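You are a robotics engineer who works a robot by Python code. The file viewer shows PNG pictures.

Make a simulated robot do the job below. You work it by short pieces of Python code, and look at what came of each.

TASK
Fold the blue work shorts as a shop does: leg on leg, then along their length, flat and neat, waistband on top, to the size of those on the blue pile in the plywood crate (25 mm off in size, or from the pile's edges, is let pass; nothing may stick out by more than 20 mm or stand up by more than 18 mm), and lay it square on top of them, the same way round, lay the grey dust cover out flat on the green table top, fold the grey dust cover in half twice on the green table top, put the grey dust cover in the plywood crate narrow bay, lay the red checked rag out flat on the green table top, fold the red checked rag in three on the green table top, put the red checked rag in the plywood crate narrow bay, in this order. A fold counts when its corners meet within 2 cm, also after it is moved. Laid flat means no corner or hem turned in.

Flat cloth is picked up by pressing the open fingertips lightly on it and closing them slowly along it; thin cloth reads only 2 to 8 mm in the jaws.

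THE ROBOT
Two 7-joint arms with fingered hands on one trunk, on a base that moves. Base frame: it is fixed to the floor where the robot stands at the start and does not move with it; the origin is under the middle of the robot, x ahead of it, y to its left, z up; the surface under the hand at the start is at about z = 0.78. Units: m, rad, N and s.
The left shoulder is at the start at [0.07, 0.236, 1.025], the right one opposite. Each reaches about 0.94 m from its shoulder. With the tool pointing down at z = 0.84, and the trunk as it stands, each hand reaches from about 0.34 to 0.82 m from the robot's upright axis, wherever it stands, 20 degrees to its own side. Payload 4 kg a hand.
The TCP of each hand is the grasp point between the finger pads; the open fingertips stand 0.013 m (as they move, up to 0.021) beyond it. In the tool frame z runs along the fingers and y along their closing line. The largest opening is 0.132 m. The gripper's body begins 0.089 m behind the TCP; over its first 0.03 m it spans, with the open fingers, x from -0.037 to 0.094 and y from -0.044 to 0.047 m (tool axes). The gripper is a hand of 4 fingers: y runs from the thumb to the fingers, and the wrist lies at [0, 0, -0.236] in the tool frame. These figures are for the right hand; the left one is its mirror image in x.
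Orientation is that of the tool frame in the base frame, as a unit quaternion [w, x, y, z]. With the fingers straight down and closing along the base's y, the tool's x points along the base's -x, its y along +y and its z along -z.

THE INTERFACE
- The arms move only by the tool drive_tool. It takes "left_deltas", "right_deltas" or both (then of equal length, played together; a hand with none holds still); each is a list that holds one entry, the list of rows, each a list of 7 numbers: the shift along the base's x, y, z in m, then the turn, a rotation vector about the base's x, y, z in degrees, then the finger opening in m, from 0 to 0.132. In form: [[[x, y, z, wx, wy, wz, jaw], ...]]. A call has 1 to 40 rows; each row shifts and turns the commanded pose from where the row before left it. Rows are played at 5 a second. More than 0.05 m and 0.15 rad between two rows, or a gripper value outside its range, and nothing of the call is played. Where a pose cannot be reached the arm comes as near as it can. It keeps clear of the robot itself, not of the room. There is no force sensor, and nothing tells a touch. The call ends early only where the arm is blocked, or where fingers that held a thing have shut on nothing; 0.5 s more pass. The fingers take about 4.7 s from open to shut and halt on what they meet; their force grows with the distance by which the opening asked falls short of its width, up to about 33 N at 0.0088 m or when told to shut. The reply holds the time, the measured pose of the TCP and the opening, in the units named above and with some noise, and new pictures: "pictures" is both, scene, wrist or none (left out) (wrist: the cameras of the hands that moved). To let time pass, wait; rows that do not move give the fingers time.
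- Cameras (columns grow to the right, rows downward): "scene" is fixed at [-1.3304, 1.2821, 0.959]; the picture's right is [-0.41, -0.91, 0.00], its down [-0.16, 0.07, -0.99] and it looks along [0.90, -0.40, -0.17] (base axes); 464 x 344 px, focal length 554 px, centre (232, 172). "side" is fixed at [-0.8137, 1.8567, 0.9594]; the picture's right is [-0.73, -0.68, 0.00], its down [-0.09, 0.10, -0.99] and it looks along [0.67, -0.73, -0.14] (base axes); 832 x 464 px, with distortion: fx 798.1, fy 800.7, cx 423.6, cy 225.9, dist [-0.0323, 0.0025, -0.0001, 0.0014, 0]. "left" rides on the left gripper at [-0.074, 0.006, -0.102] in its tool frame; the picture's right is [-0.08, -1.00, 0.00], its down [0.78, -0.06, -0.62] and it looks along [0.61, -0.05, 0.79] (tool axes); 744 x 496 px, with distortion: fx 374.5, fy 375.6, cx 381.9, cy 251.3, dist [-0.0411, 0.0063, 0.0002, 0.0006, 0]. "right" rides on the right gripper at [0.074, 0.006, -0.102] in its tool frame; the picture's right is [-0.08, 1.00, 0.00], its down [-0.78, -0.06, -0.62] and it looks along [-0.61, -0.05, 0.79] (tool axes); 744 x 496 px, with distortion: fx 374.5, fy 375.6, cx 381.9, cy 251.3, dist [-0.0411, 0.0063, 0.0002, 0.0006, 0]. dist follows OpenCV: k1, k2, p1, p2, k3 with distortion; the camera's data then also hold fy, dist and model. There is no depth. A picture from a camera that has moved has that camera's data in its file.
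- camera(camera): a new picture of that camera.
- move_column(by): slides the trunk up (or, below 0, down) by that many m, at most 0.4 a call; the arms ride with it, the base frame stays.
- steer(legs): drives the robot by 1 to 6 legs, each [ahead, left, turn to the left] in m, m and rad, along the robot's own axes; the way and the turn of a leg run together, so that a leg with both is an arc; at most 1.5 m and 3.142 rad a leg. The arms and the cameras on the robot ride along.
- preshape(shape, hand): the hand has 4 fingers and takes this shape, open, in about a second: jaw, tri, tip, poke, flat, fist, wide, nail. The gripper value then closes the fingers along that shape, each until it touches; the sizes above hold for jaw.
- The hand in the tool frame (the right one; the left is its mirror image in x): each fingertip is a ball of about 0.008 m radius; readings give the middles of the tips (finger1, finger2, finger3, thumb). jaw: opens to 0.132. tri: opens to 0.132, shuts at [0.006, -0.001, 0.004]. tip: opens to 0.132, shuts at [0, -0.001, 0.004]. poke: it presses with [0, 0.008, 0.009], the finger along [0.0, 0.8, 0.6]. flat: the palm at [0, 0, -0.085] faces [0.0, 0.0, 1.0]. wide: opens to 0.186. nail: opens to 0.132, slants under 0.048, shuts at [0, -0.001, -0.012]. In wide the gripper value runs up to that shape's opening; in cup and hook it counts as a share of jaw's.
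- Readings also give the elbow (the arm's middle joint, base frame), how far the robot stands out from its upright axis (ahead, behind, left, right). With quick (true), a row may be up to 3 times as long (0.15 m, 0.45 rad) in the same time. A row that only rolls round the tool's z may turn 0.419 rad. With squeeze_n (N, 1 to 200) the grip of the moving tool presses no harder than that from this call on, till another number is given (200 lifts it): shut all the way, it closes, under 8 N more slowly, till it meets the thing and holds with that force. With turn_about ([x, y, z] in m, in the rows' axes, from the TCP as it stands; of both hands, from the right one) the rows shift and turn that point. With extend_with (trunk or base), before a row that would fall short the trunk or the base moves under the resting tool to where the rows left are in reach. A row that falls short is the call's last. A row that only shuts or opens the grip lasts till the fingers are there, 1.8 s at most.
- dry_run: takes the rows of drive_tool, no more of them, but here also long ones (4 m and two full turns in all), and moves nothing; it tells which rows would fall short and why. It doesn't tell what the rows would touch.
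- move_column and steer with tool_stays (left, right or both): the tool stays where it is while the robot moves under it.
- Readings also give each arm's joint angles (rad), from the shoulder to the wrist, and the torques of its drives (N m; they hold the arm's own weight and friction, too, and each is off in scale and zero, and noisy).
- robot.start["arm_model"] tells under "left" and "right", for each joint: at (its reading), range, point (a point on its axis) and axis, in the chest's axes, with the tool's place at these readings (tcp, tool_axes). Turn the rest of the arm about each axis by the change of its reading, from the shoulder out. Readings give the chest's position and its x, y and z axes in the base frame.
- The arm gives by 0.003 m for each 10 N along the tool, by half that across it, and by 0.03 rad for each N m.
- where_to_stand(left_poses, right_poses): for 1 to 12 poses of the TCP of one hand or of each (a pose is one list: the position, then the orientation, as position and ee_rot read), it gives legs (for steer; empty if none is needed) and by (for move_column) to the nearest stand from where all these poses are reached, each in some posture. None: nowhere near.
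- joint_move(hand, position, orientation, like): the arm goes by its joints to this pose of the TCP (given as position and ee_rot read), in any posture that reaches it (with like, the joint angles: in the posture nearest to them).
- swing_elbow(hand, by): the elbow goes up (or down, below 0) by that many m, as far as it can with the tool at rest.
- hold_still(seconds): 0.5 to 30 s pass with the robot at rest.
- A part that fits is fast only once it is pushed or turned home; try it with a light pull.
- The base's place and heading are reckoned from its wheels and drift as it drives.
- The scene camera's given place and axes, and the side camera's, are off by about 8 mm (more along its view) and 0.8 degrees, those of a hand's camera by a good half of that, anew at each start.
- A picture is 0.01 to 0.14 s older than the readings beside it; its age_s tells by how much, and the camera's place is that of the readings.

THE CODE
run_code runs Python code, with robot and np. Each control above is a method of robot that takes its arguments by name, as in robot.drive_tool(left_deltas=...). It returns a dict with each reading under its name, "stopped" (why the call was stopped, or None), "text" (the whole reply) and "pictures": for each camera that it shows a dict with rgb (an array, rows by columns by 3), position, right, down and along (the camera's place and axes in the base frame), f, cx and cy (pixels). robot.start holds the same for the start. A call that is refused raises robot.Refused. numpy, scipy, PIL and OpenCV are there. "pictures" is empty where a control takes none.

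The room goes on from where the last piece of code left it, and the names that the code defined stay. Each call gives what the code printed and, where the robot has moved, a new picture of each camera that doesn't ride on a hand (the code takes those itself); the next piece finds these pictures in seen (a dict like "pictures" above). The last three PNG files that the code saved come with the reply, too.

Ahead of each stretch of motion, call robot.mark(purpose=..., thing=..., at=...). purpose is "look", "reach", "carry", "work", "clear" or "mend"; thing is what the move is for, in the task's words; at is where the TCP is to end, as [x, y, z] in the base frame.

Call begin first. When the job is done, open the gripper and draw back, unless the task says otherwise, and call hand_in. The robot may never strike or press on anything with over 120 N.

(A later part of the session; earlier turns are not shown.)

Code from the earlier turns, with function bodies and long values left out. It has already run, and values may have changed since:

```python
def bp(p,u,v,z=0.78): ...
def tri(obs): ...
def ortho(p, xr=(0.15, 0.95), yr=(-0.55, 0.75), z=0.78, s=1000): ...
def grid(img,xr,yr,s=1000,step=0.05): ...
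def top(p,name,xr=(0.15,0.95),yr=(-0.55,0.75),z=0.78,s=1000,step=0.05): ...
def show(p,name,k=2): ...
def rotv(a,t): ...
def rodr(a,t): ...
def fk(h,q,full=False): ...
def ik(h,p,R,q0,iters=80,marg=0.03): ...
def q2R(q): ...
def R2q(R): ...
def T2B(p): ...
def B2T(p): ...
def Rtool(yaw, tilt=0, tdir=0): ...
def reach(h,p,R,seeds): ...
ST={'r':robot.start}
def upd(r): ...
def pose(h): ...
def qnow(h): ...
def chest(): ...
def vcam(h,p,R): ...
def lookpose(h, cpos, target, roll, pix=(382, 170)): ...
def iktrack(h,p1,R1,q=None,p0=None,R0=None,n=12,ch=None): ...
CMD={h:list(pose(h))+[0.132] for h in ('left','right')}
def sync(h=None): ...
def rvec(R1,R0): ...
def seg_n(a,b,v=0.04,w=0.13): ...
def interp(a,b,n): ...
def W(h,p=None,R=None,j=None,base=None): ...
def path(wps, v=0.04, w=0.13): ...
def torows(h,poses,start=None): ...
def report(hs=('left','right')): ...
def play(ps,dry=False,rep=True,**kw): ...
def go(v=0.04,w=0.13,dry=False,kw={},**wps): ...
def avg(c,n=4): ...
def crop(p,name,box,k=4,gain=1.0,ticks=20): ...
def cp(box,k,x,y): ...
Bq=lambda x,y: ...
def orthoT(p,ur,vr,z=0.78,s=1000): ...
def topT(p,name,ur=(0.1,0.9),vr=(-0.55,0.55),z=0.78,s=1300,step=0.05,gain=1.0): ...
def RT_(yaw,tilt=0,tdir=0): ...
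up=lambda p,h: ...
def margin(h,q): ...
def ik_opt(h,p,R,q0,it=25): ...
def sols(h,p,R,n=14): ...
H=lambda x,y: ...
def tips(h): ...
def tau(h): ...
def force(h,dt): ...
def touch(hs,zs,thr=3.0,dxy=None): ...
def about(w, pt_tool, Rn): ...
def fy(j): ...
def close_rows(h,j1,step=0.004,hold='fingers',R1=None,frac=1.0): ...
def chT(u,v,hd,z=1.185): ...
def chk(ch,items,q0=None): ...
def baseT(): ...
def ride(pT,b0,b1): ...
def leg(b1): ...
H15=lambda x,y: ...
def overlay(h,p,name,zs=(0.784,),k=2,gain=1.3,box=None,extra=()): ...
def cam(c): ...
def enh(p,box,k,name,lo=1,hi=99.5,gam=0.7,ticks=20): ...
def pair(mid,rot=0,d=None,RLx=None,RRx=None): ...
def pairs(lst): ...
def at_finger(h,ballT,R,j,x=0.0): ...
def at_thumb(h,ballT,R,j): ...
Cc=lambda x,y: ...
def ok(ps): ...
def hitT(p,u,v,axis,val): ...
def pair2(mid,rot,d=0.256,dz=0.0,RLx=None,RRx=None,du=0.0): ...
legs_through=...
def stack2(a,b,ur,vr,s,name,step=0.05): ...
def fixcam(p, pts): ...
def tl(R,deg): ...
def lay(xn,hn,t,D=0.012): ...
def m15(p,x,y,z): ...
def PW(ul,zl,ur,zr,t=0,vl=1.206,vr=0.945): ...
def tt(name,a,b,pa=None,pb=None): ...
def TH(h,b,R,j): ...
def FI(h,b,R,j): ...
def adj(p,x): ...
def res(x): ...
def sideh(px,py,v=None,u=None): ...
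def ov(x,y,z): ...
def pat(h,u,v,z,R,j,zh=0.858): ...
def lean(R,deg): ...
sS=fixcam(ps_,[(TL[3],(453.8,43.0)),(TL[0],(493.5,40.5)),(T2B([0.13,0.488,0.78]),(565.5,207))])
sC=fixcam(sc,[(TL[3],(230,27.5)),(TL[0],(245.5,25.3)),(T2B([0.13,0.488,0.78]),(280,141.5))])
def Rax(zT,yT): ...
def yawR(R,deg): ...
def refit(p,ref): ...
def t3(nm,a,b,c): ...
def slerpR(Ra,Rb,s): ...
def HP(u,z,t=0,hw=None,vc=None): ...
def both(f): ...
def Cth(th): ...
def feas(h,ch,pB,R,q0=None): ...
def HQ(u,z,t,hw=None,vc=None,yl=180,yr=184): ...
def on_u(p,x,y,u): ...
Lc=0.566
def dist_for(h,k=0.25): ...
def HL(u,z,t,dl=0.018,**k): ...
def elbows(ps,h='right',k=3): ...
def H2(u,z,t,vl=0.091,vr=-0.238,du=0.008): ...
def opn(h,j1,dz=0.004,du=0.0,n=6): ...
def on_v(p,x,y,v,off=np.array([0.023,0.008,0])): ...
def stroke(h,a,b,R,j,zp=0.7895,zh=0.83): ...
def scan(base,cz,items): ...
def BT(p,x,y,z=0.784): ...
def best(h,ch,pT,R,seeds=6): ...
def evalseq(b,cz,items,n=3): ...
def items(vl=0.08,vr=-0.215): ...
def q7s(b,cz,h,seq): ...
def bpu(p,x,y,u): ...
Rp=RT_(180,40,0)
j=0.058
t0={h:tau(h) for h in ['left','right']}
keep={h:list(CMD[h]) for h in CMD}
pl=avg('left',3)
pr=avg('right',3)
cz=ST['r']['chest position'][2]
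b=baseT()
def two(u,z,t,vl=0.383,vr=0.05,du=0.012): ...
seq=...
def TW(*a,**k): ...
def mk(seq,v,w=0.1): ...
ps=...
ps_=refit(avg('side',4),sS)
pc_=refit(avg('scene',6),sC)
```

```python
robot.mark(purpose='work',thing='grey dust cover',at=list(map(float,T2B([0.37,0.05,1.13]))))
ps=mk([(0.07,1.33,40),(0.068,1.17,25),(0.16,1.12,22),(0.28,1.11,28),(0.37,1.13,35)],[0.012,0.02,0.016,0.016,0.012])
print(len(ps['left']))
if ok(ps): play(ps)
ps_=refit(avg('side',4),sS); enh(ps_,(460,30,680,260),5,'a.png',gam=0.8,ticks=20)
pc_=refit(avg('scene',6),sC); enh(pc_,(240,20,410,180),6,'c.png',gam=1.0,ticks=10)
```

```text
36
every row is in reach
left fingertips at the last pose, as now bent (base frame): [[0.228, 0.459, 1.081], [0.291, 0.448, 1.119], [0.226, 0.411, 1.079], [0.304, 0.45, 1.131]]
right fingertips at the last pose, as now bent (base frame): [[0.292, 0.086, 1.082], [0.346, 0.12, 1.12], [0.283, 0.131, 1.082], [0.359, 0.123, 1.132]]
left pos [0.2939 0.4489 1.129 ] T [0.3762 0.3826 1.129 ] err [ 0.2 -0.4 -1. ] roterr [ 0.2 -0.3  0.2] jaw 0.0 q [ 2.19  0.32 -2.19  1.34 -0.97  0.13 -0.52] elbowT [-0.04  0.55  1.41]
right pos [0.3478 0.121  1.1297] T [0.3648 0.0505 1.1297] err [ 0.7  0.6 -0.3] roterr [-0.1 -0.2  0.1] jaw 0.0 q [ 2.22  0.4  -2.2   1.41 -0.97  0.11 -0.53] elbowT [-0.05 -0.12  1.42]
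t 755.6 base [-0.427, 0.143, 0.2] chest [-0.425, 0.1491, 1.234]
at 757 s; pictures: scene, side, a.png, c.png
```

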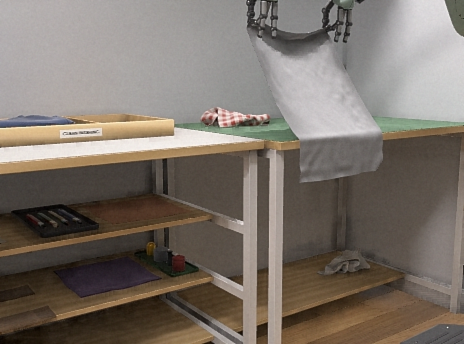

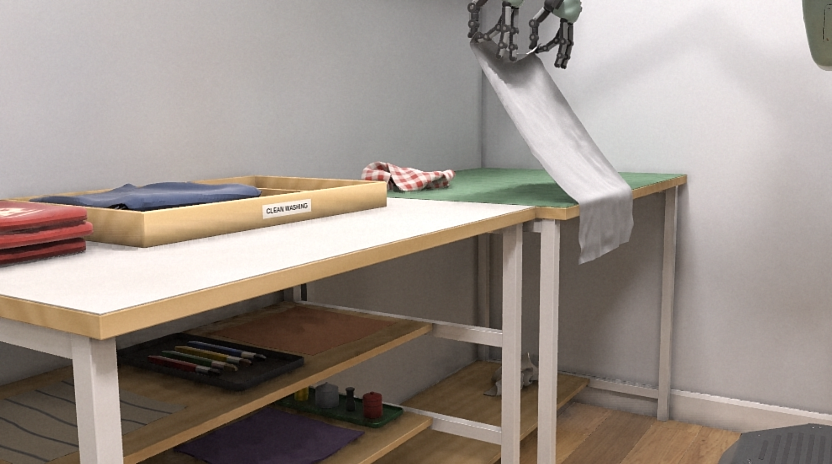

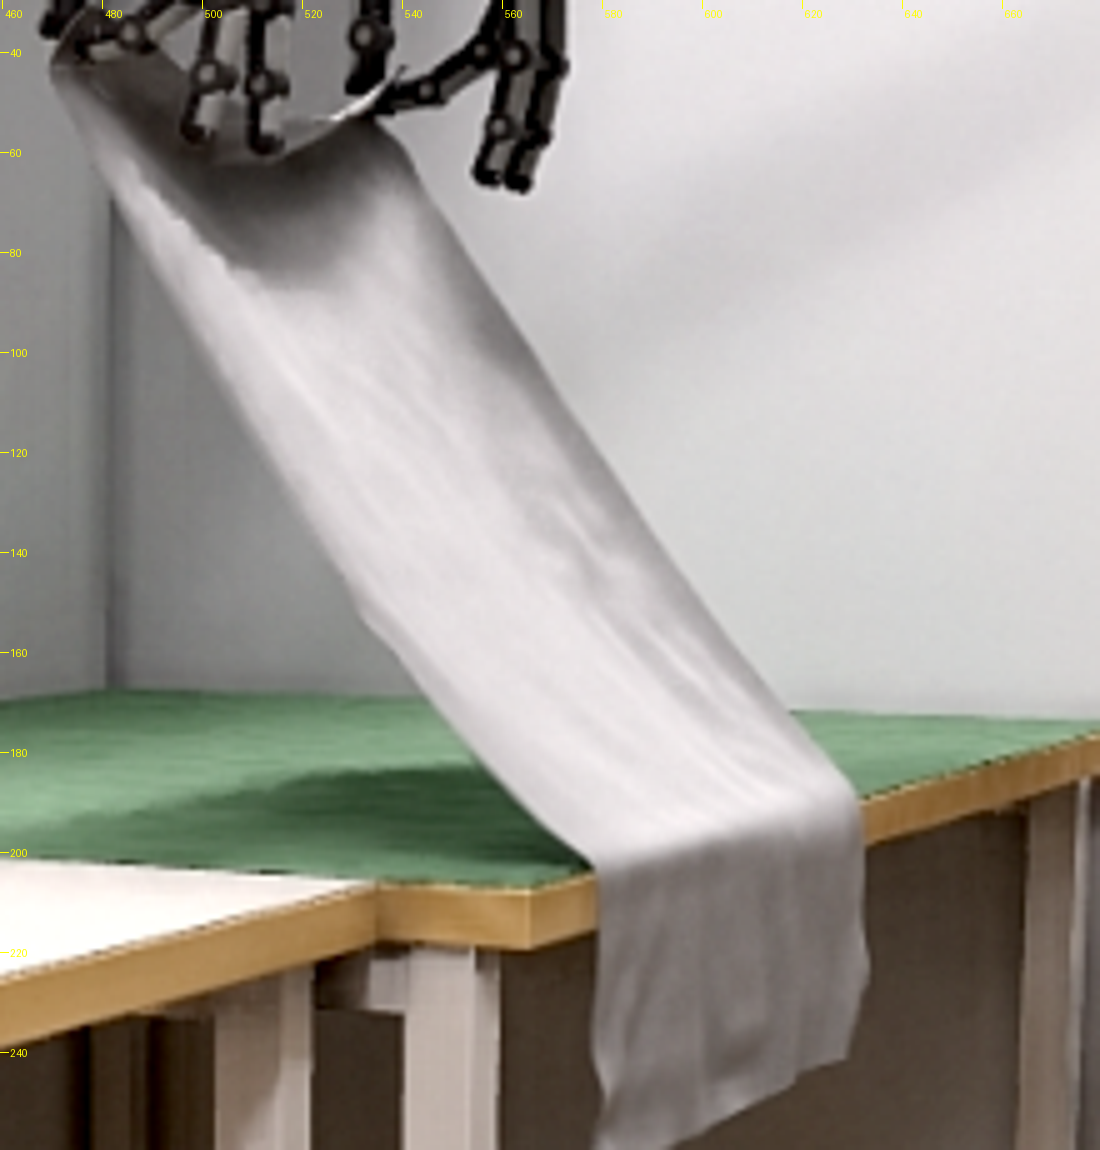

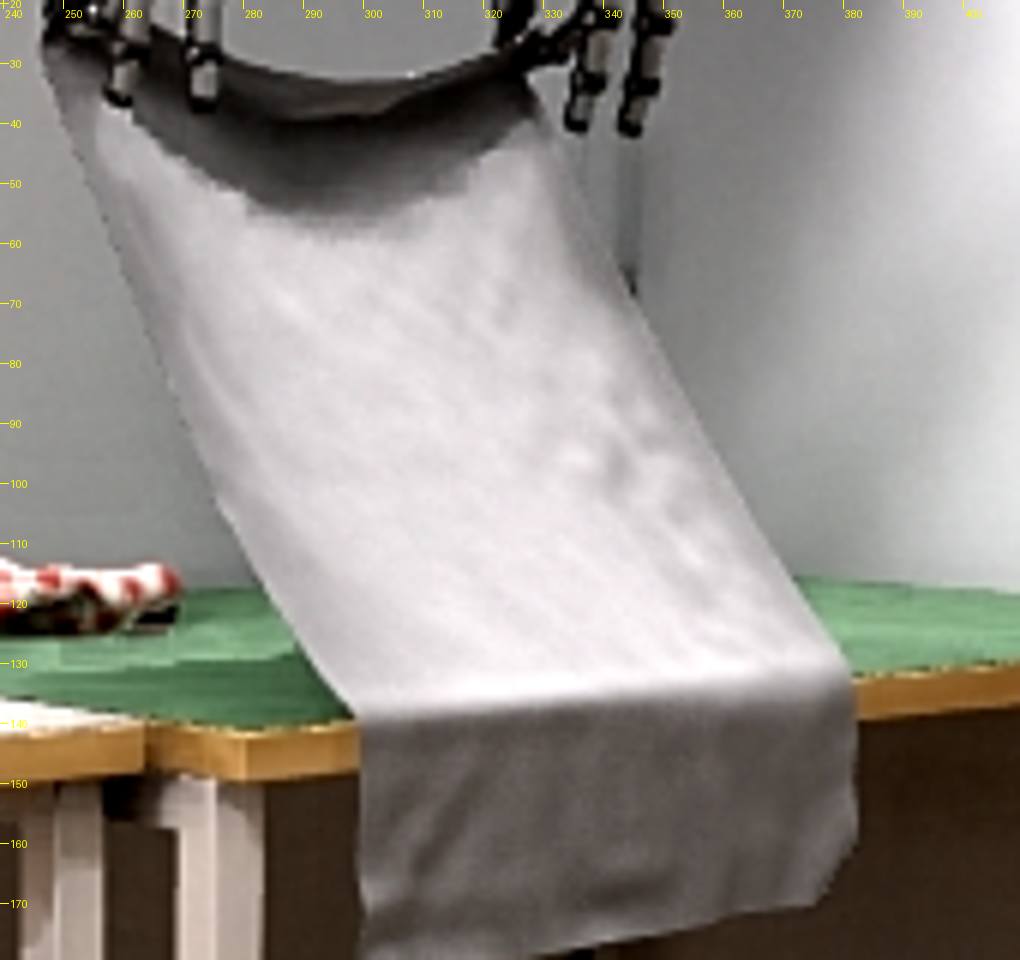

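```python
ps=mk([(0.45,1.165,45)],[0.008])
if ok(ps): play(ps)
ps_=refit(avg('side',6),sS); enh(ps_,(500,130,660,240),8,'a.png',gam=0.8,ticks=10)
pc_=refit(avg('scene',8),sC); enh(pc_,(270,100,400,170),10,'c.png',gam=1.0,ticks=10)
```

```text
every row is in reach
left fingertips at the last pose, as now bent (base frame): [[0.316, 0.476, 1.107], [0.371, 0.463, 1.154], [0.314, 0.428, 1.102], [0.382, 0.466, 1.168]]
right fingertips at the last pose, as now bent (base frame): [[0.379, 0.103, 1.107], [0.426, 0.136, 1.155], [0.37, 0.148, 1.107], [0.436, 0.138, 1.169]]
left pos [0.3719 0.4639 1.1645] T [0.4556 0.382  1.1645] err [-0.2 -1.  -0.5] roterr [ 0.3 -0.2  0.1] jaw 0.0 q [ 2.12  0.23 -2.21  1.08 -0.85  0.09 -0.62] elbowT [-0.02  0.52  1.4 ]
right pos [0.4262 0.1355 1.1645] T [0.4445 0.0494 1.1645] err [ 0.6 -0.5 -0.5] roterr [0.2 0.1 0.2] jaw 0.0 q [ 2.15  0.32 -2.2   1.17 -0.84  0.06 -0.64] elbowT [-0.03 -0.09  1.4 ]
t 759.8 base [-0.427, 0.143, 0.2] chest [-0.4246, 0.1493, 1.234]
at 760 s; pictures: scene, side, a.png, c.png
```

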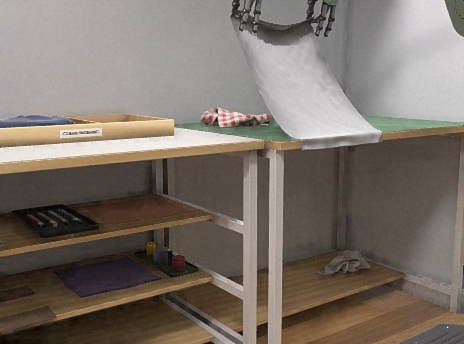

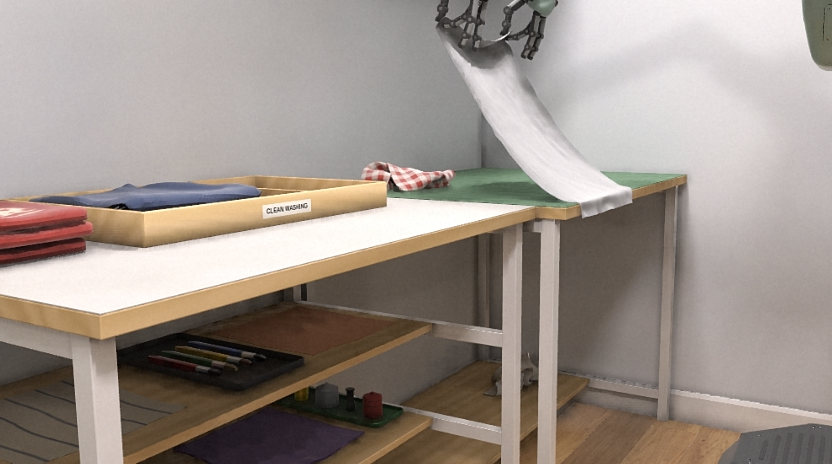

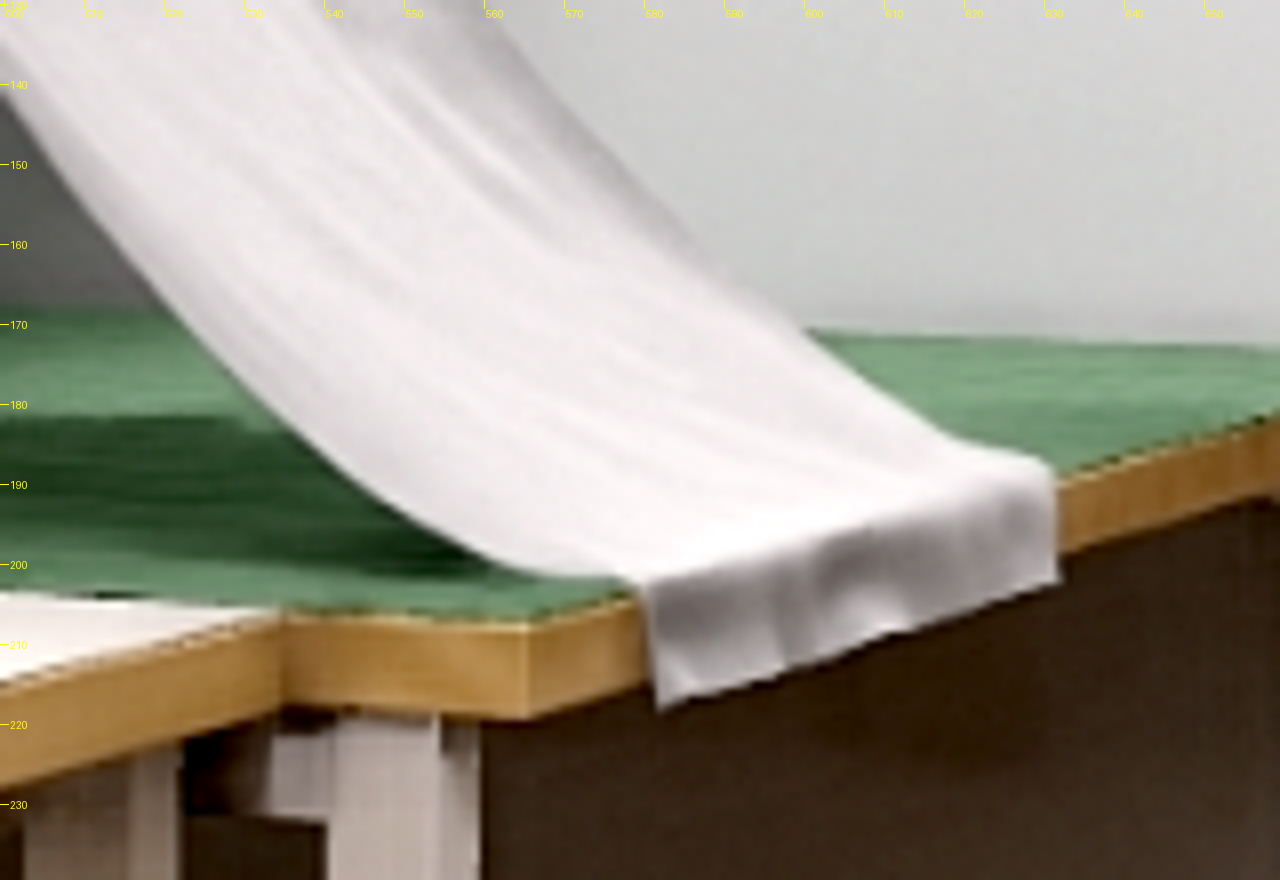

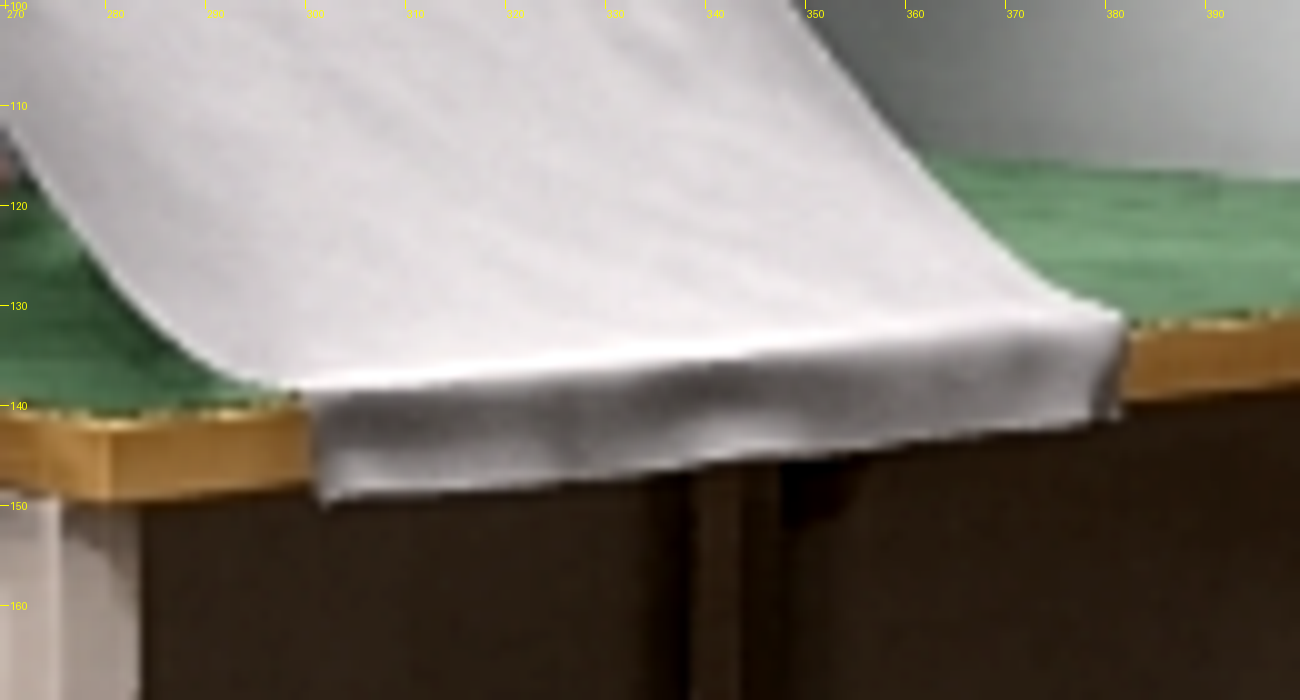

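```python
ps=mk([(0.461,1.169,45)],[0.003])
play(ps,rep=False)
ps_=refit(avg('side',6),sS); enh(ps_,(540,170,660,230),10,'a.png',gam=0.8,ticks=10)
pc_=refit(avg('scene',8),sC); enh(pc_,(280,115,400,160),10,'c.png',gam=1.0,ticks=10)
```

```text
at 763 s; pictures: scene, side, a.png, c.png
```

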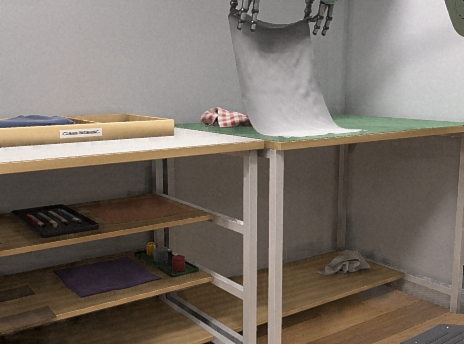

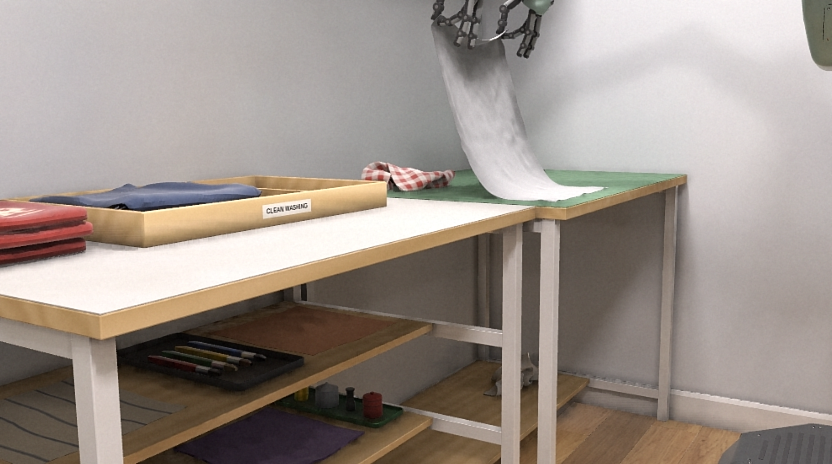

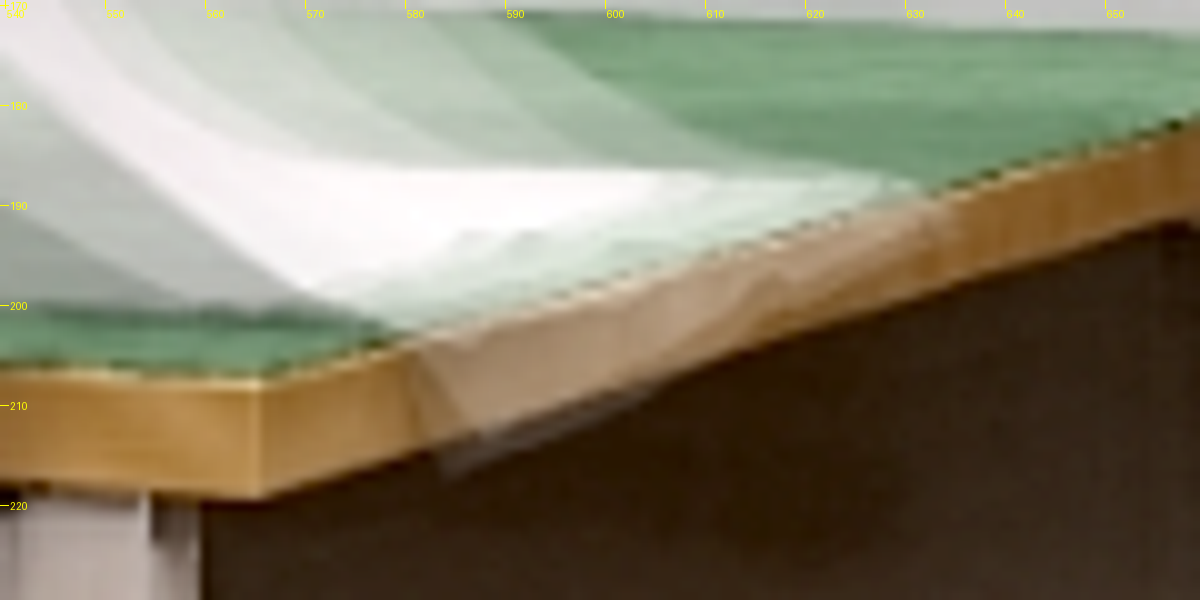

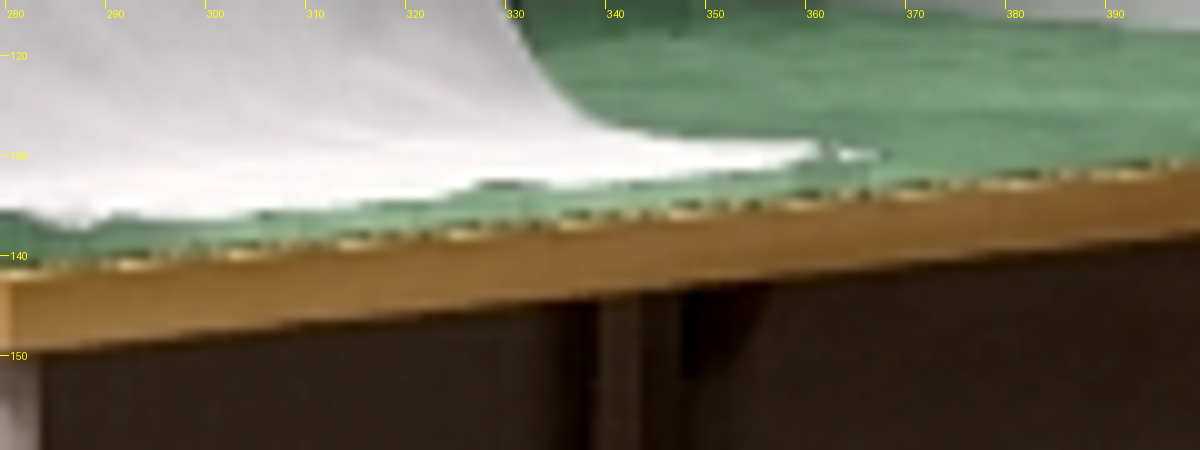

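```python
robot.mark(purpose='mend',thing='grey dust cover',at=list(map(float,T2B([0.09,0.05,1.32]))))
ps=mk([(0.36,1.29,45),(0.24,1.36,45),(0.10,1.365,46),(0.085,1.318,42)],[0.02,0.018,0.014,0.008])
if ok(ps): play(ps)
upd(robot.hold_still(seconds=1.5))
ps_=refit(avg('side',6),sS); enh(ps_,(540,150,680,230),9,'a.png',gam=0.8,ticks=10)
pc_=refit(avg('scene',8),sC); enh(pc_,(280,100,410,160),10,'c.png',gam=1.0,ticks=10)
```

```text
every row is in reach
left fingertips at the last pose, as now bent (base frame): [[-0.045, 0.404, 1.263], [0.012, 0.392, 1.308], [-0.048, 0.356, 1.259], [0.024, 0.394, 1.321]]
right fingertips at the last pose, as now bent (base frame): [[0.018, 0.031, 1.263], [0.067, 0.064, 1.309], [0.009, 0.076, 1.264], [0.078, 0.066, 1.322]]
left pos [0.0128 0.3912 1.3186] T [0.0892 0.3811 1.3186] err [-1.4 -2.2  0.6] roterr [ 0.2 -0.   0.2] jaw 0.0 q [ 2.82  0.64 -1.84  2.15 -1.38  0.36 -0.08] elbowT [-0.22  0.65  1.51]
right pos [0.0673 0.0634 1.3189] T [0.0784 0.049  1.3189] err [-0.4 -1.1  0.9] roterr [ 0.1 -0.1  0.1] jaw 0.0 q [ 2.88  0.73 -1.9   2.2  -1.37  0.38 -0.13] elbowT [-0.24 -0.21  1.5 ]
t 770.6 base [-0.427, 0.143, 0.2] chest [-0.4279, 0.1486, 1.2344]
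at 772 s; pictures: scene, side, a.png, c.png
```

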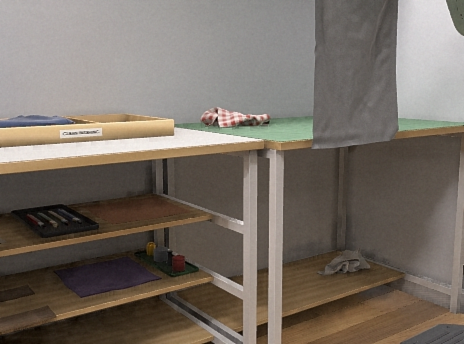

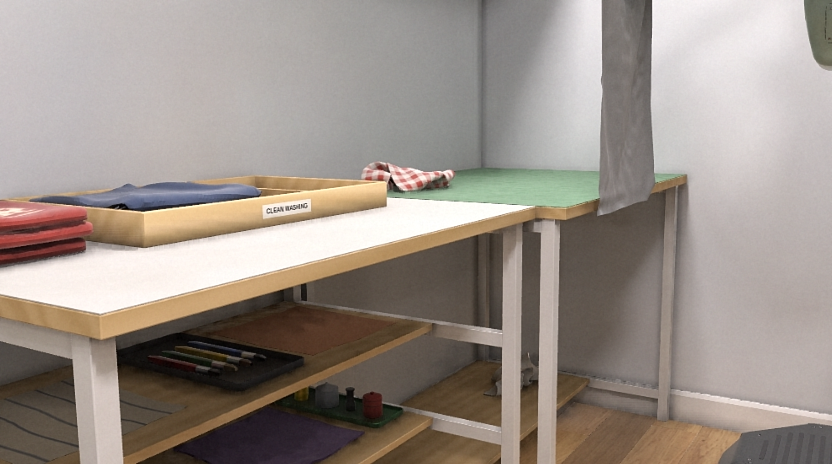

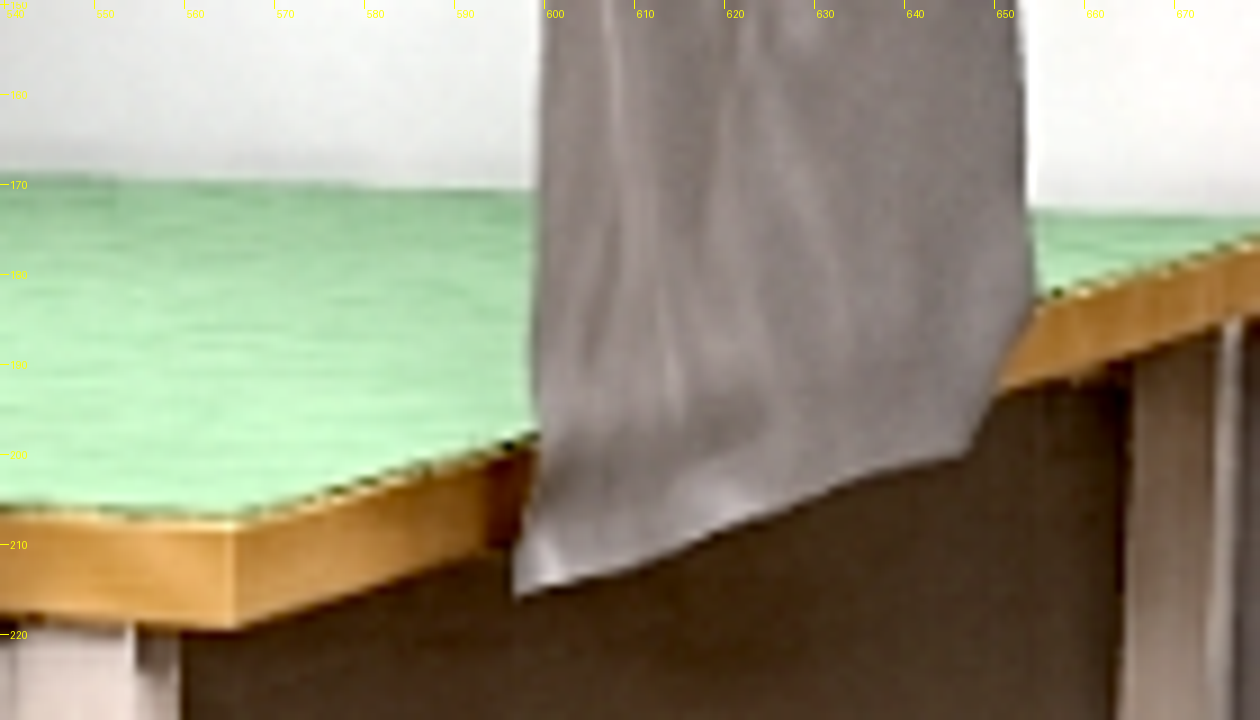

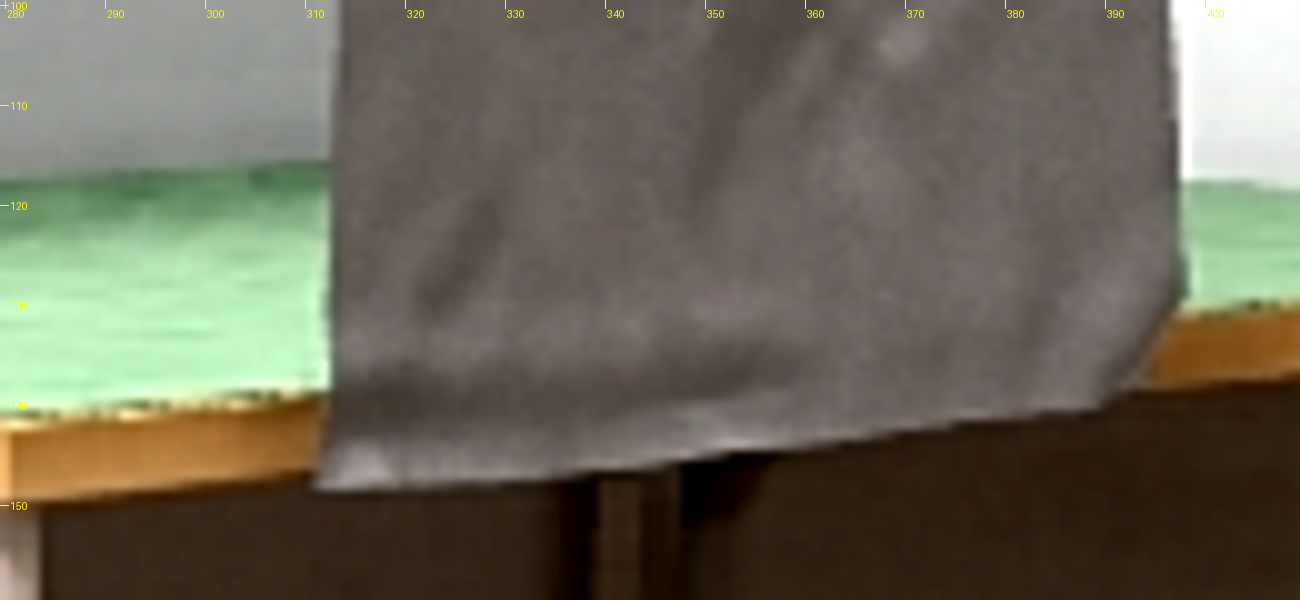

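```python
X,e=tri([(ps_,596.5,215.8),(pc_,310.8,148.5)]); print(B2T(X),e)
X,e=tri([(ps_,646.5,200),(pc_,389,140.2)]); print(B2T(X),e)
X,e=tri([(ps_,654.5,183),(pc_,398,129)]); print(B2T(X),e)
X,e=tri([(ps_,565.5,207.3),(pc_,280.2,141.8)]); print('table corner',B2T(X),e)
```

```text
[0.0932 0.4003 0.7512] [array([-0. , -0.3]), array([-0. ,  0.2])]
[0.0817 0.0638 0.751 ] [array([-0.,  0.]), array([-0., -0.])]
[0.0712 0.0339 0.7879] [array([0. , 0.9]), array([-0. , -0.6])]
table corner [0.128  0.4866 0.7752] [array([0. , 0.2]), array([-0. , -0.1])]
at 772 s; pictures: none, as the robot has not moved
```

```python
robot.mark(purpose='work',thing='grey dust cover',at=list(map(float,T2B([0.21,0.05,1.29]))))
ps=mk([(0.088,1.295,42),(0.135,1.298,42),(0.155,1.318,42),(0.195,1.302,42),(0.215,1.285,42)],[0.008,0.007,0.004,0.006,0.006])
if ok(ps): play(ps,rep=False)
upd(robot.hold_still(seconds=0.6))
ps_=refit(avg('side',5),sS); enh(ps_,(530,140,670,230),9,'a.png',gam=0.8,ticks=10)
pc_=refit(avg('scene',6),sC); enh(pc_,(275,100,405,160),10,'c.png',gam=1.0,ticks=10)
```

```text
every row is in reach
left fingertips at the last pose, as now bent (base frame): [[0.082, 0.429, 1.23], [0.14, 0.418, 1.275], [0.08, 0.382, 1.226], [0.152, 0.42, 1.288]]
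right fingertips at the last pose, as now bent (base frame): [[0.146, 0.057, 1.23], [0.195, 0.09, 1.276], [0.137, 0.102, 1.23], [0.206, 0.092, 1.289]]
at 780 s; pictures: scene, side, a.png, c.png
```

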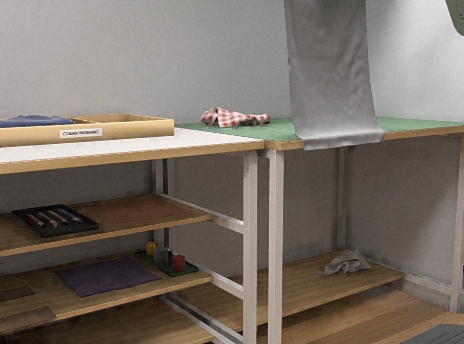

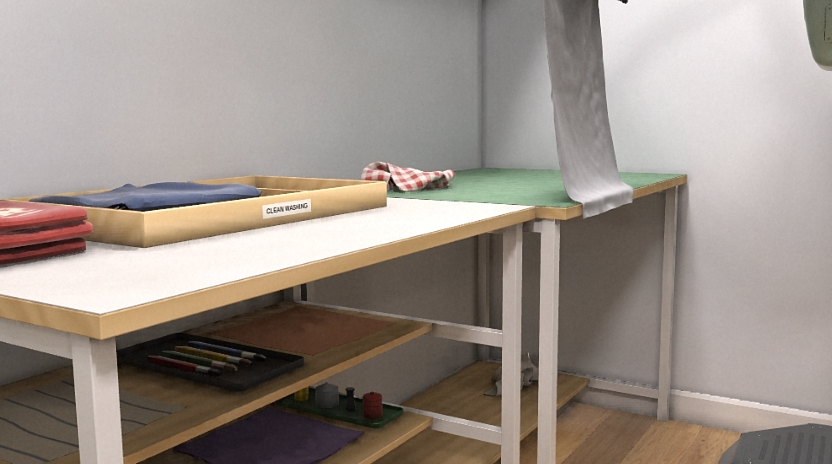

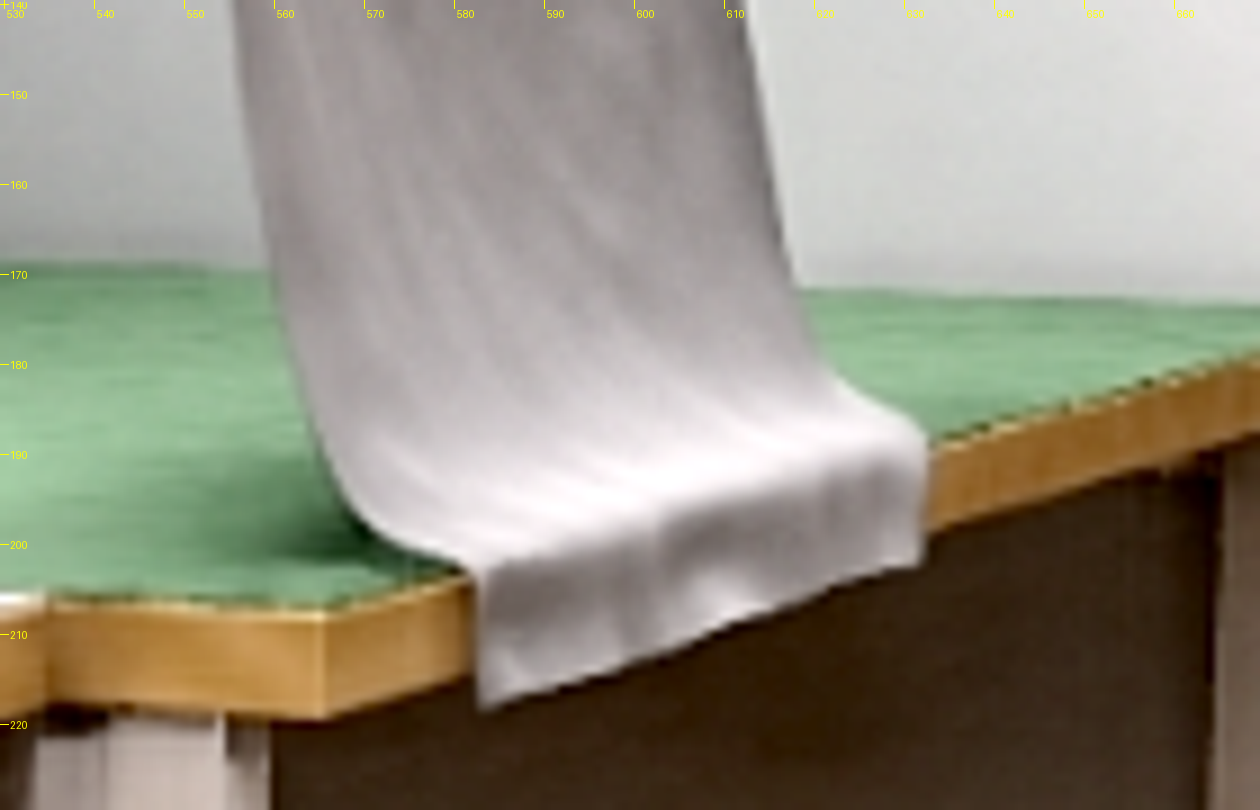

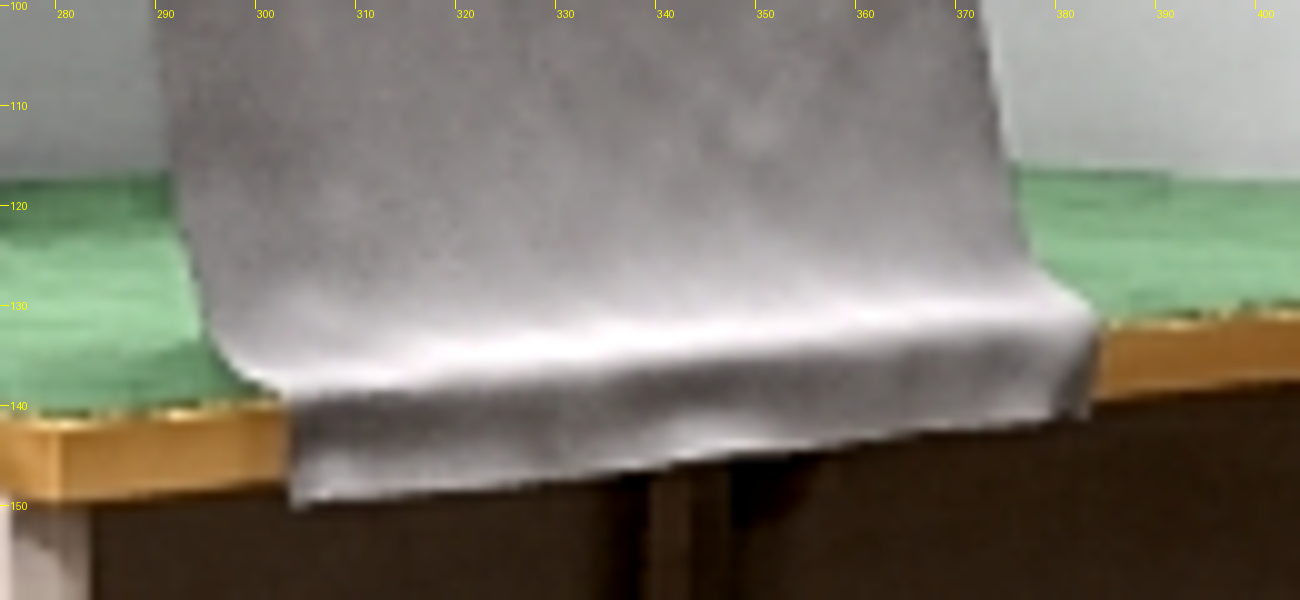

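```python
robot.mark(purpose='work',thing='grey dust cover',at=list(map(float,T2B([0.39,0.147,1.04]))))
ps=mk([(0.16,1.315,42),(0.095,1.30,42)],[0.01,0.01])
if ok(ps): play(ps,rep=False)
r=upd(robot.steer(legs=legs_through([(-0.389,0.336,0)]))); print(r.get('stopped'),baseT()); sync(); CMD['left'][2]=0.0; CMD['right'][2]=0.0
def S(u,z,t,dv=0.0): 
    s=-0.038*(u-0.13)+dv
    return (u,z,t,0.489+s,0.156+s)
ps=mk([S(0.139,1.298,42),S(0.159,1.318,42),S(0.20,1.30,42),S(0.23,1.27,42),S(0.33,1.15,42),S(0.39,1.085,42)],[0.007,0.005,0.008,0.01,0.016,0.016])
if ok(ps): play(ps)
ps_=refit(avg('side',5),sS); enh(ps_,(440,90,660,240),6,'a.png',gam=0.8,ticks=10)
pc_=refit(avg('scene',6),sC); enh(pc_,(220,70,390,165),8,'c.png',gam=1.0,ticks=10)
```

```text
every row is in reach
left fingertips at the last pose, as now bent (base frame): [[-0.035, 0.406, 1.245], [0.022, 0.394, 1.29], [-0.037, 0.359, 1.241], [0.034, 0.397, 1.304]]
right fingertips at the last pose, as now bent (base frame): [[0.028, 0.034, 1.246], [0.078, 0.067, 1.291], [0.02, 0.079, 1.246], [0.089, 0.069, 1.304]]
None (np.float64(-0.38834906776153655), np.float64(0.3387625297590415), np.float64(-0.13164372471203656))
every row is in reach
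left fingertips at the last pose, as now bent (base frame): [[0.237, 0.559, 1.029], [0.295, 0.547, 1.074], [0.235, 0.512, 1.026], [0.306, 0.549, 1.088]]
right fingertips at the last pose, as now bent (base frame): [[0.299, 0.185, 1.03], [0.348, 0.218, 1.075], [0.29, 0.23, 1.03], [0.359, 0.22, 1.088]]
left pos [0.2959 0.5473 1.0842] T [0.3974 0.4787 1.0842] err [ 1.5 -0.1 -0.8] roterr [-0.2 -0.1  0.1] jaw 0.0 q [ 2.06  0.37 -2.12  1.39 -0.91 -0.13 -0.52] elbowT [-0.02  0.67  1.38]
right pos [0.3492 0.2183 1.0849] T [0.3852 0.1456 1.0849] err [ 1.3 -0.2 -0.1] roterr [ 0.1 -0.1  0.1] jaw 0.0 q [ 2.1   0.48 -2.16  1.49 -0.87 -0.13 -0.56] elbowT [-0.04 -0.04  1.38]
t 794.2 base [-0.4503, 0.2515, 0.193] chest [-0.444, 0.2552, 1.2351]
at 795 s; pictures: scene, side, a.png, c.png
```

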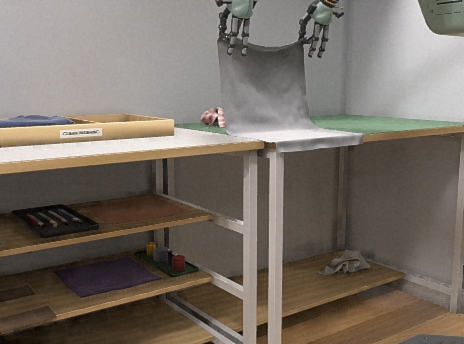

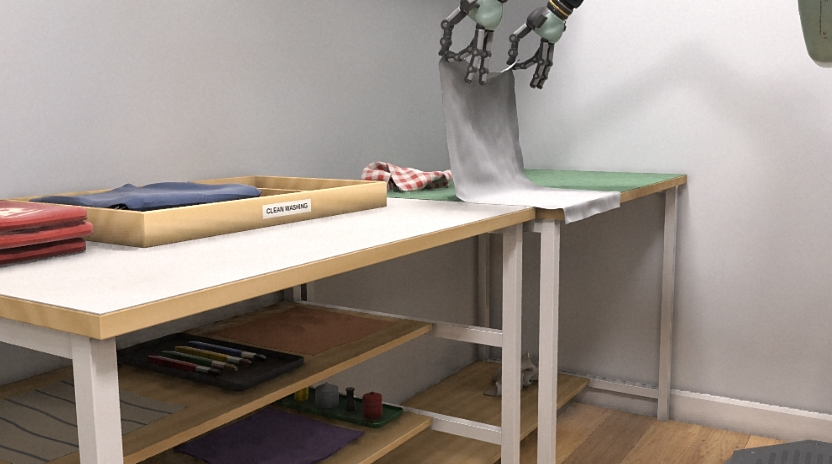

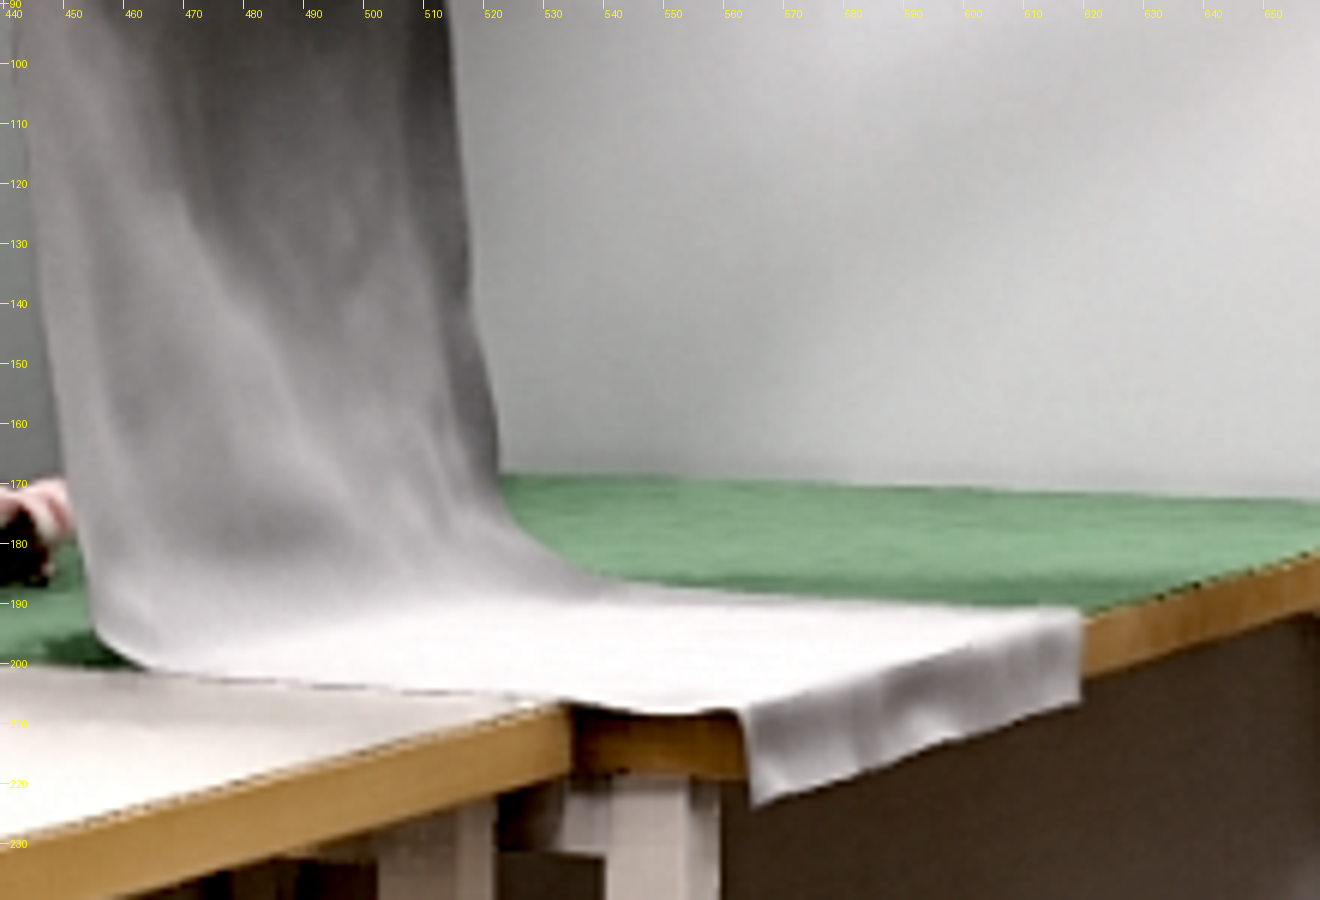

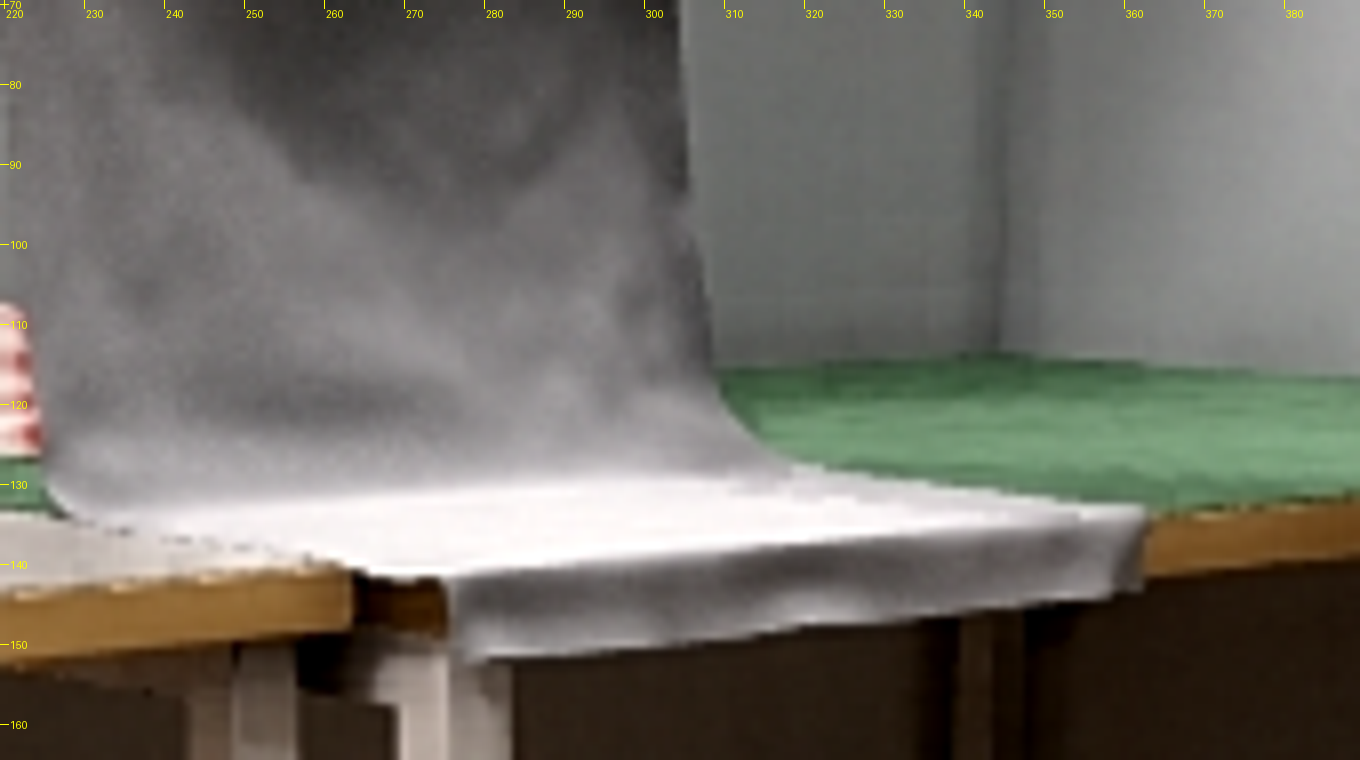

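```python
r=upd(robot.steer(legs=legs_through([(-0.29,0.336,0)]))); print(r.get('stopped'),baseT()); sync(); CMD['left'][2]=0.0; CMD['right'][2]=0.0
ps=mk([S(0.52,1.04,44),S(0.545,1.04,45)],[0.012,0.004])
if ok(ps): play(ps)
upd(robot.hold_still(seconds=0.8))
ps_=refit(avg('side',5),sS); enh(ps_,(400,110,640,240),6,'a.png',gam=0.8,ticks=10)
pc_=refit(avg('scene',6),sC); enh(pc_,(200,70,380,165),8,'c.png',gam=1.0,ticks=10)
```

```text
None (np.float64(-0.2890354028521246), np.float64(0.3361517899671368), np.float64(0.18409690443733062))
every row is in reach
left fingertips at the last pose, as now bent (base frame): [[0.392, 0.584, 0.982], [0.447, 0.572, 1.03], [0.389, 0.537, 0.978], [0.458, 0.574, 1.044]]
right fingertips at the last pose, as now bent (base frame): [[0.454, 0.21, 0.982], [0.501, 0.243, 1.03], [0.445, 0.255, 0.982], [0.511, 0.245, 1.044]]
left pos [0.4473 0.5726 1.0394] T [0.5508 0.4739 1.0394] err [-0.3  0.6 -0.6] roterr [-0.1 -0.2  0.2] jaw 0.0 q [ 1.91  0.26 -2.15  1.14 -0.76 -0.14 -0.61] elbowT [0.1  0.64 1.33]
right pos [0.5005 0.2424 1.0404] T [0.5383 0.1396 1.0404] err [-0.6 -0.7  0.4] roterr [0.1 0.3 0. ] jaw 0.0 q [ 1.92  0.44 -2.13  1.26 -0.76 -0.17 -0.7 ] elbowT [ 0.09 -0.02  1.33]
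t 800.5 base [-0.3543, 0.2723, 0.204] chest [-0.3494, 0.2728, 1.2358]
at 801 s; pictures: scene, side, a.png, c.png
```

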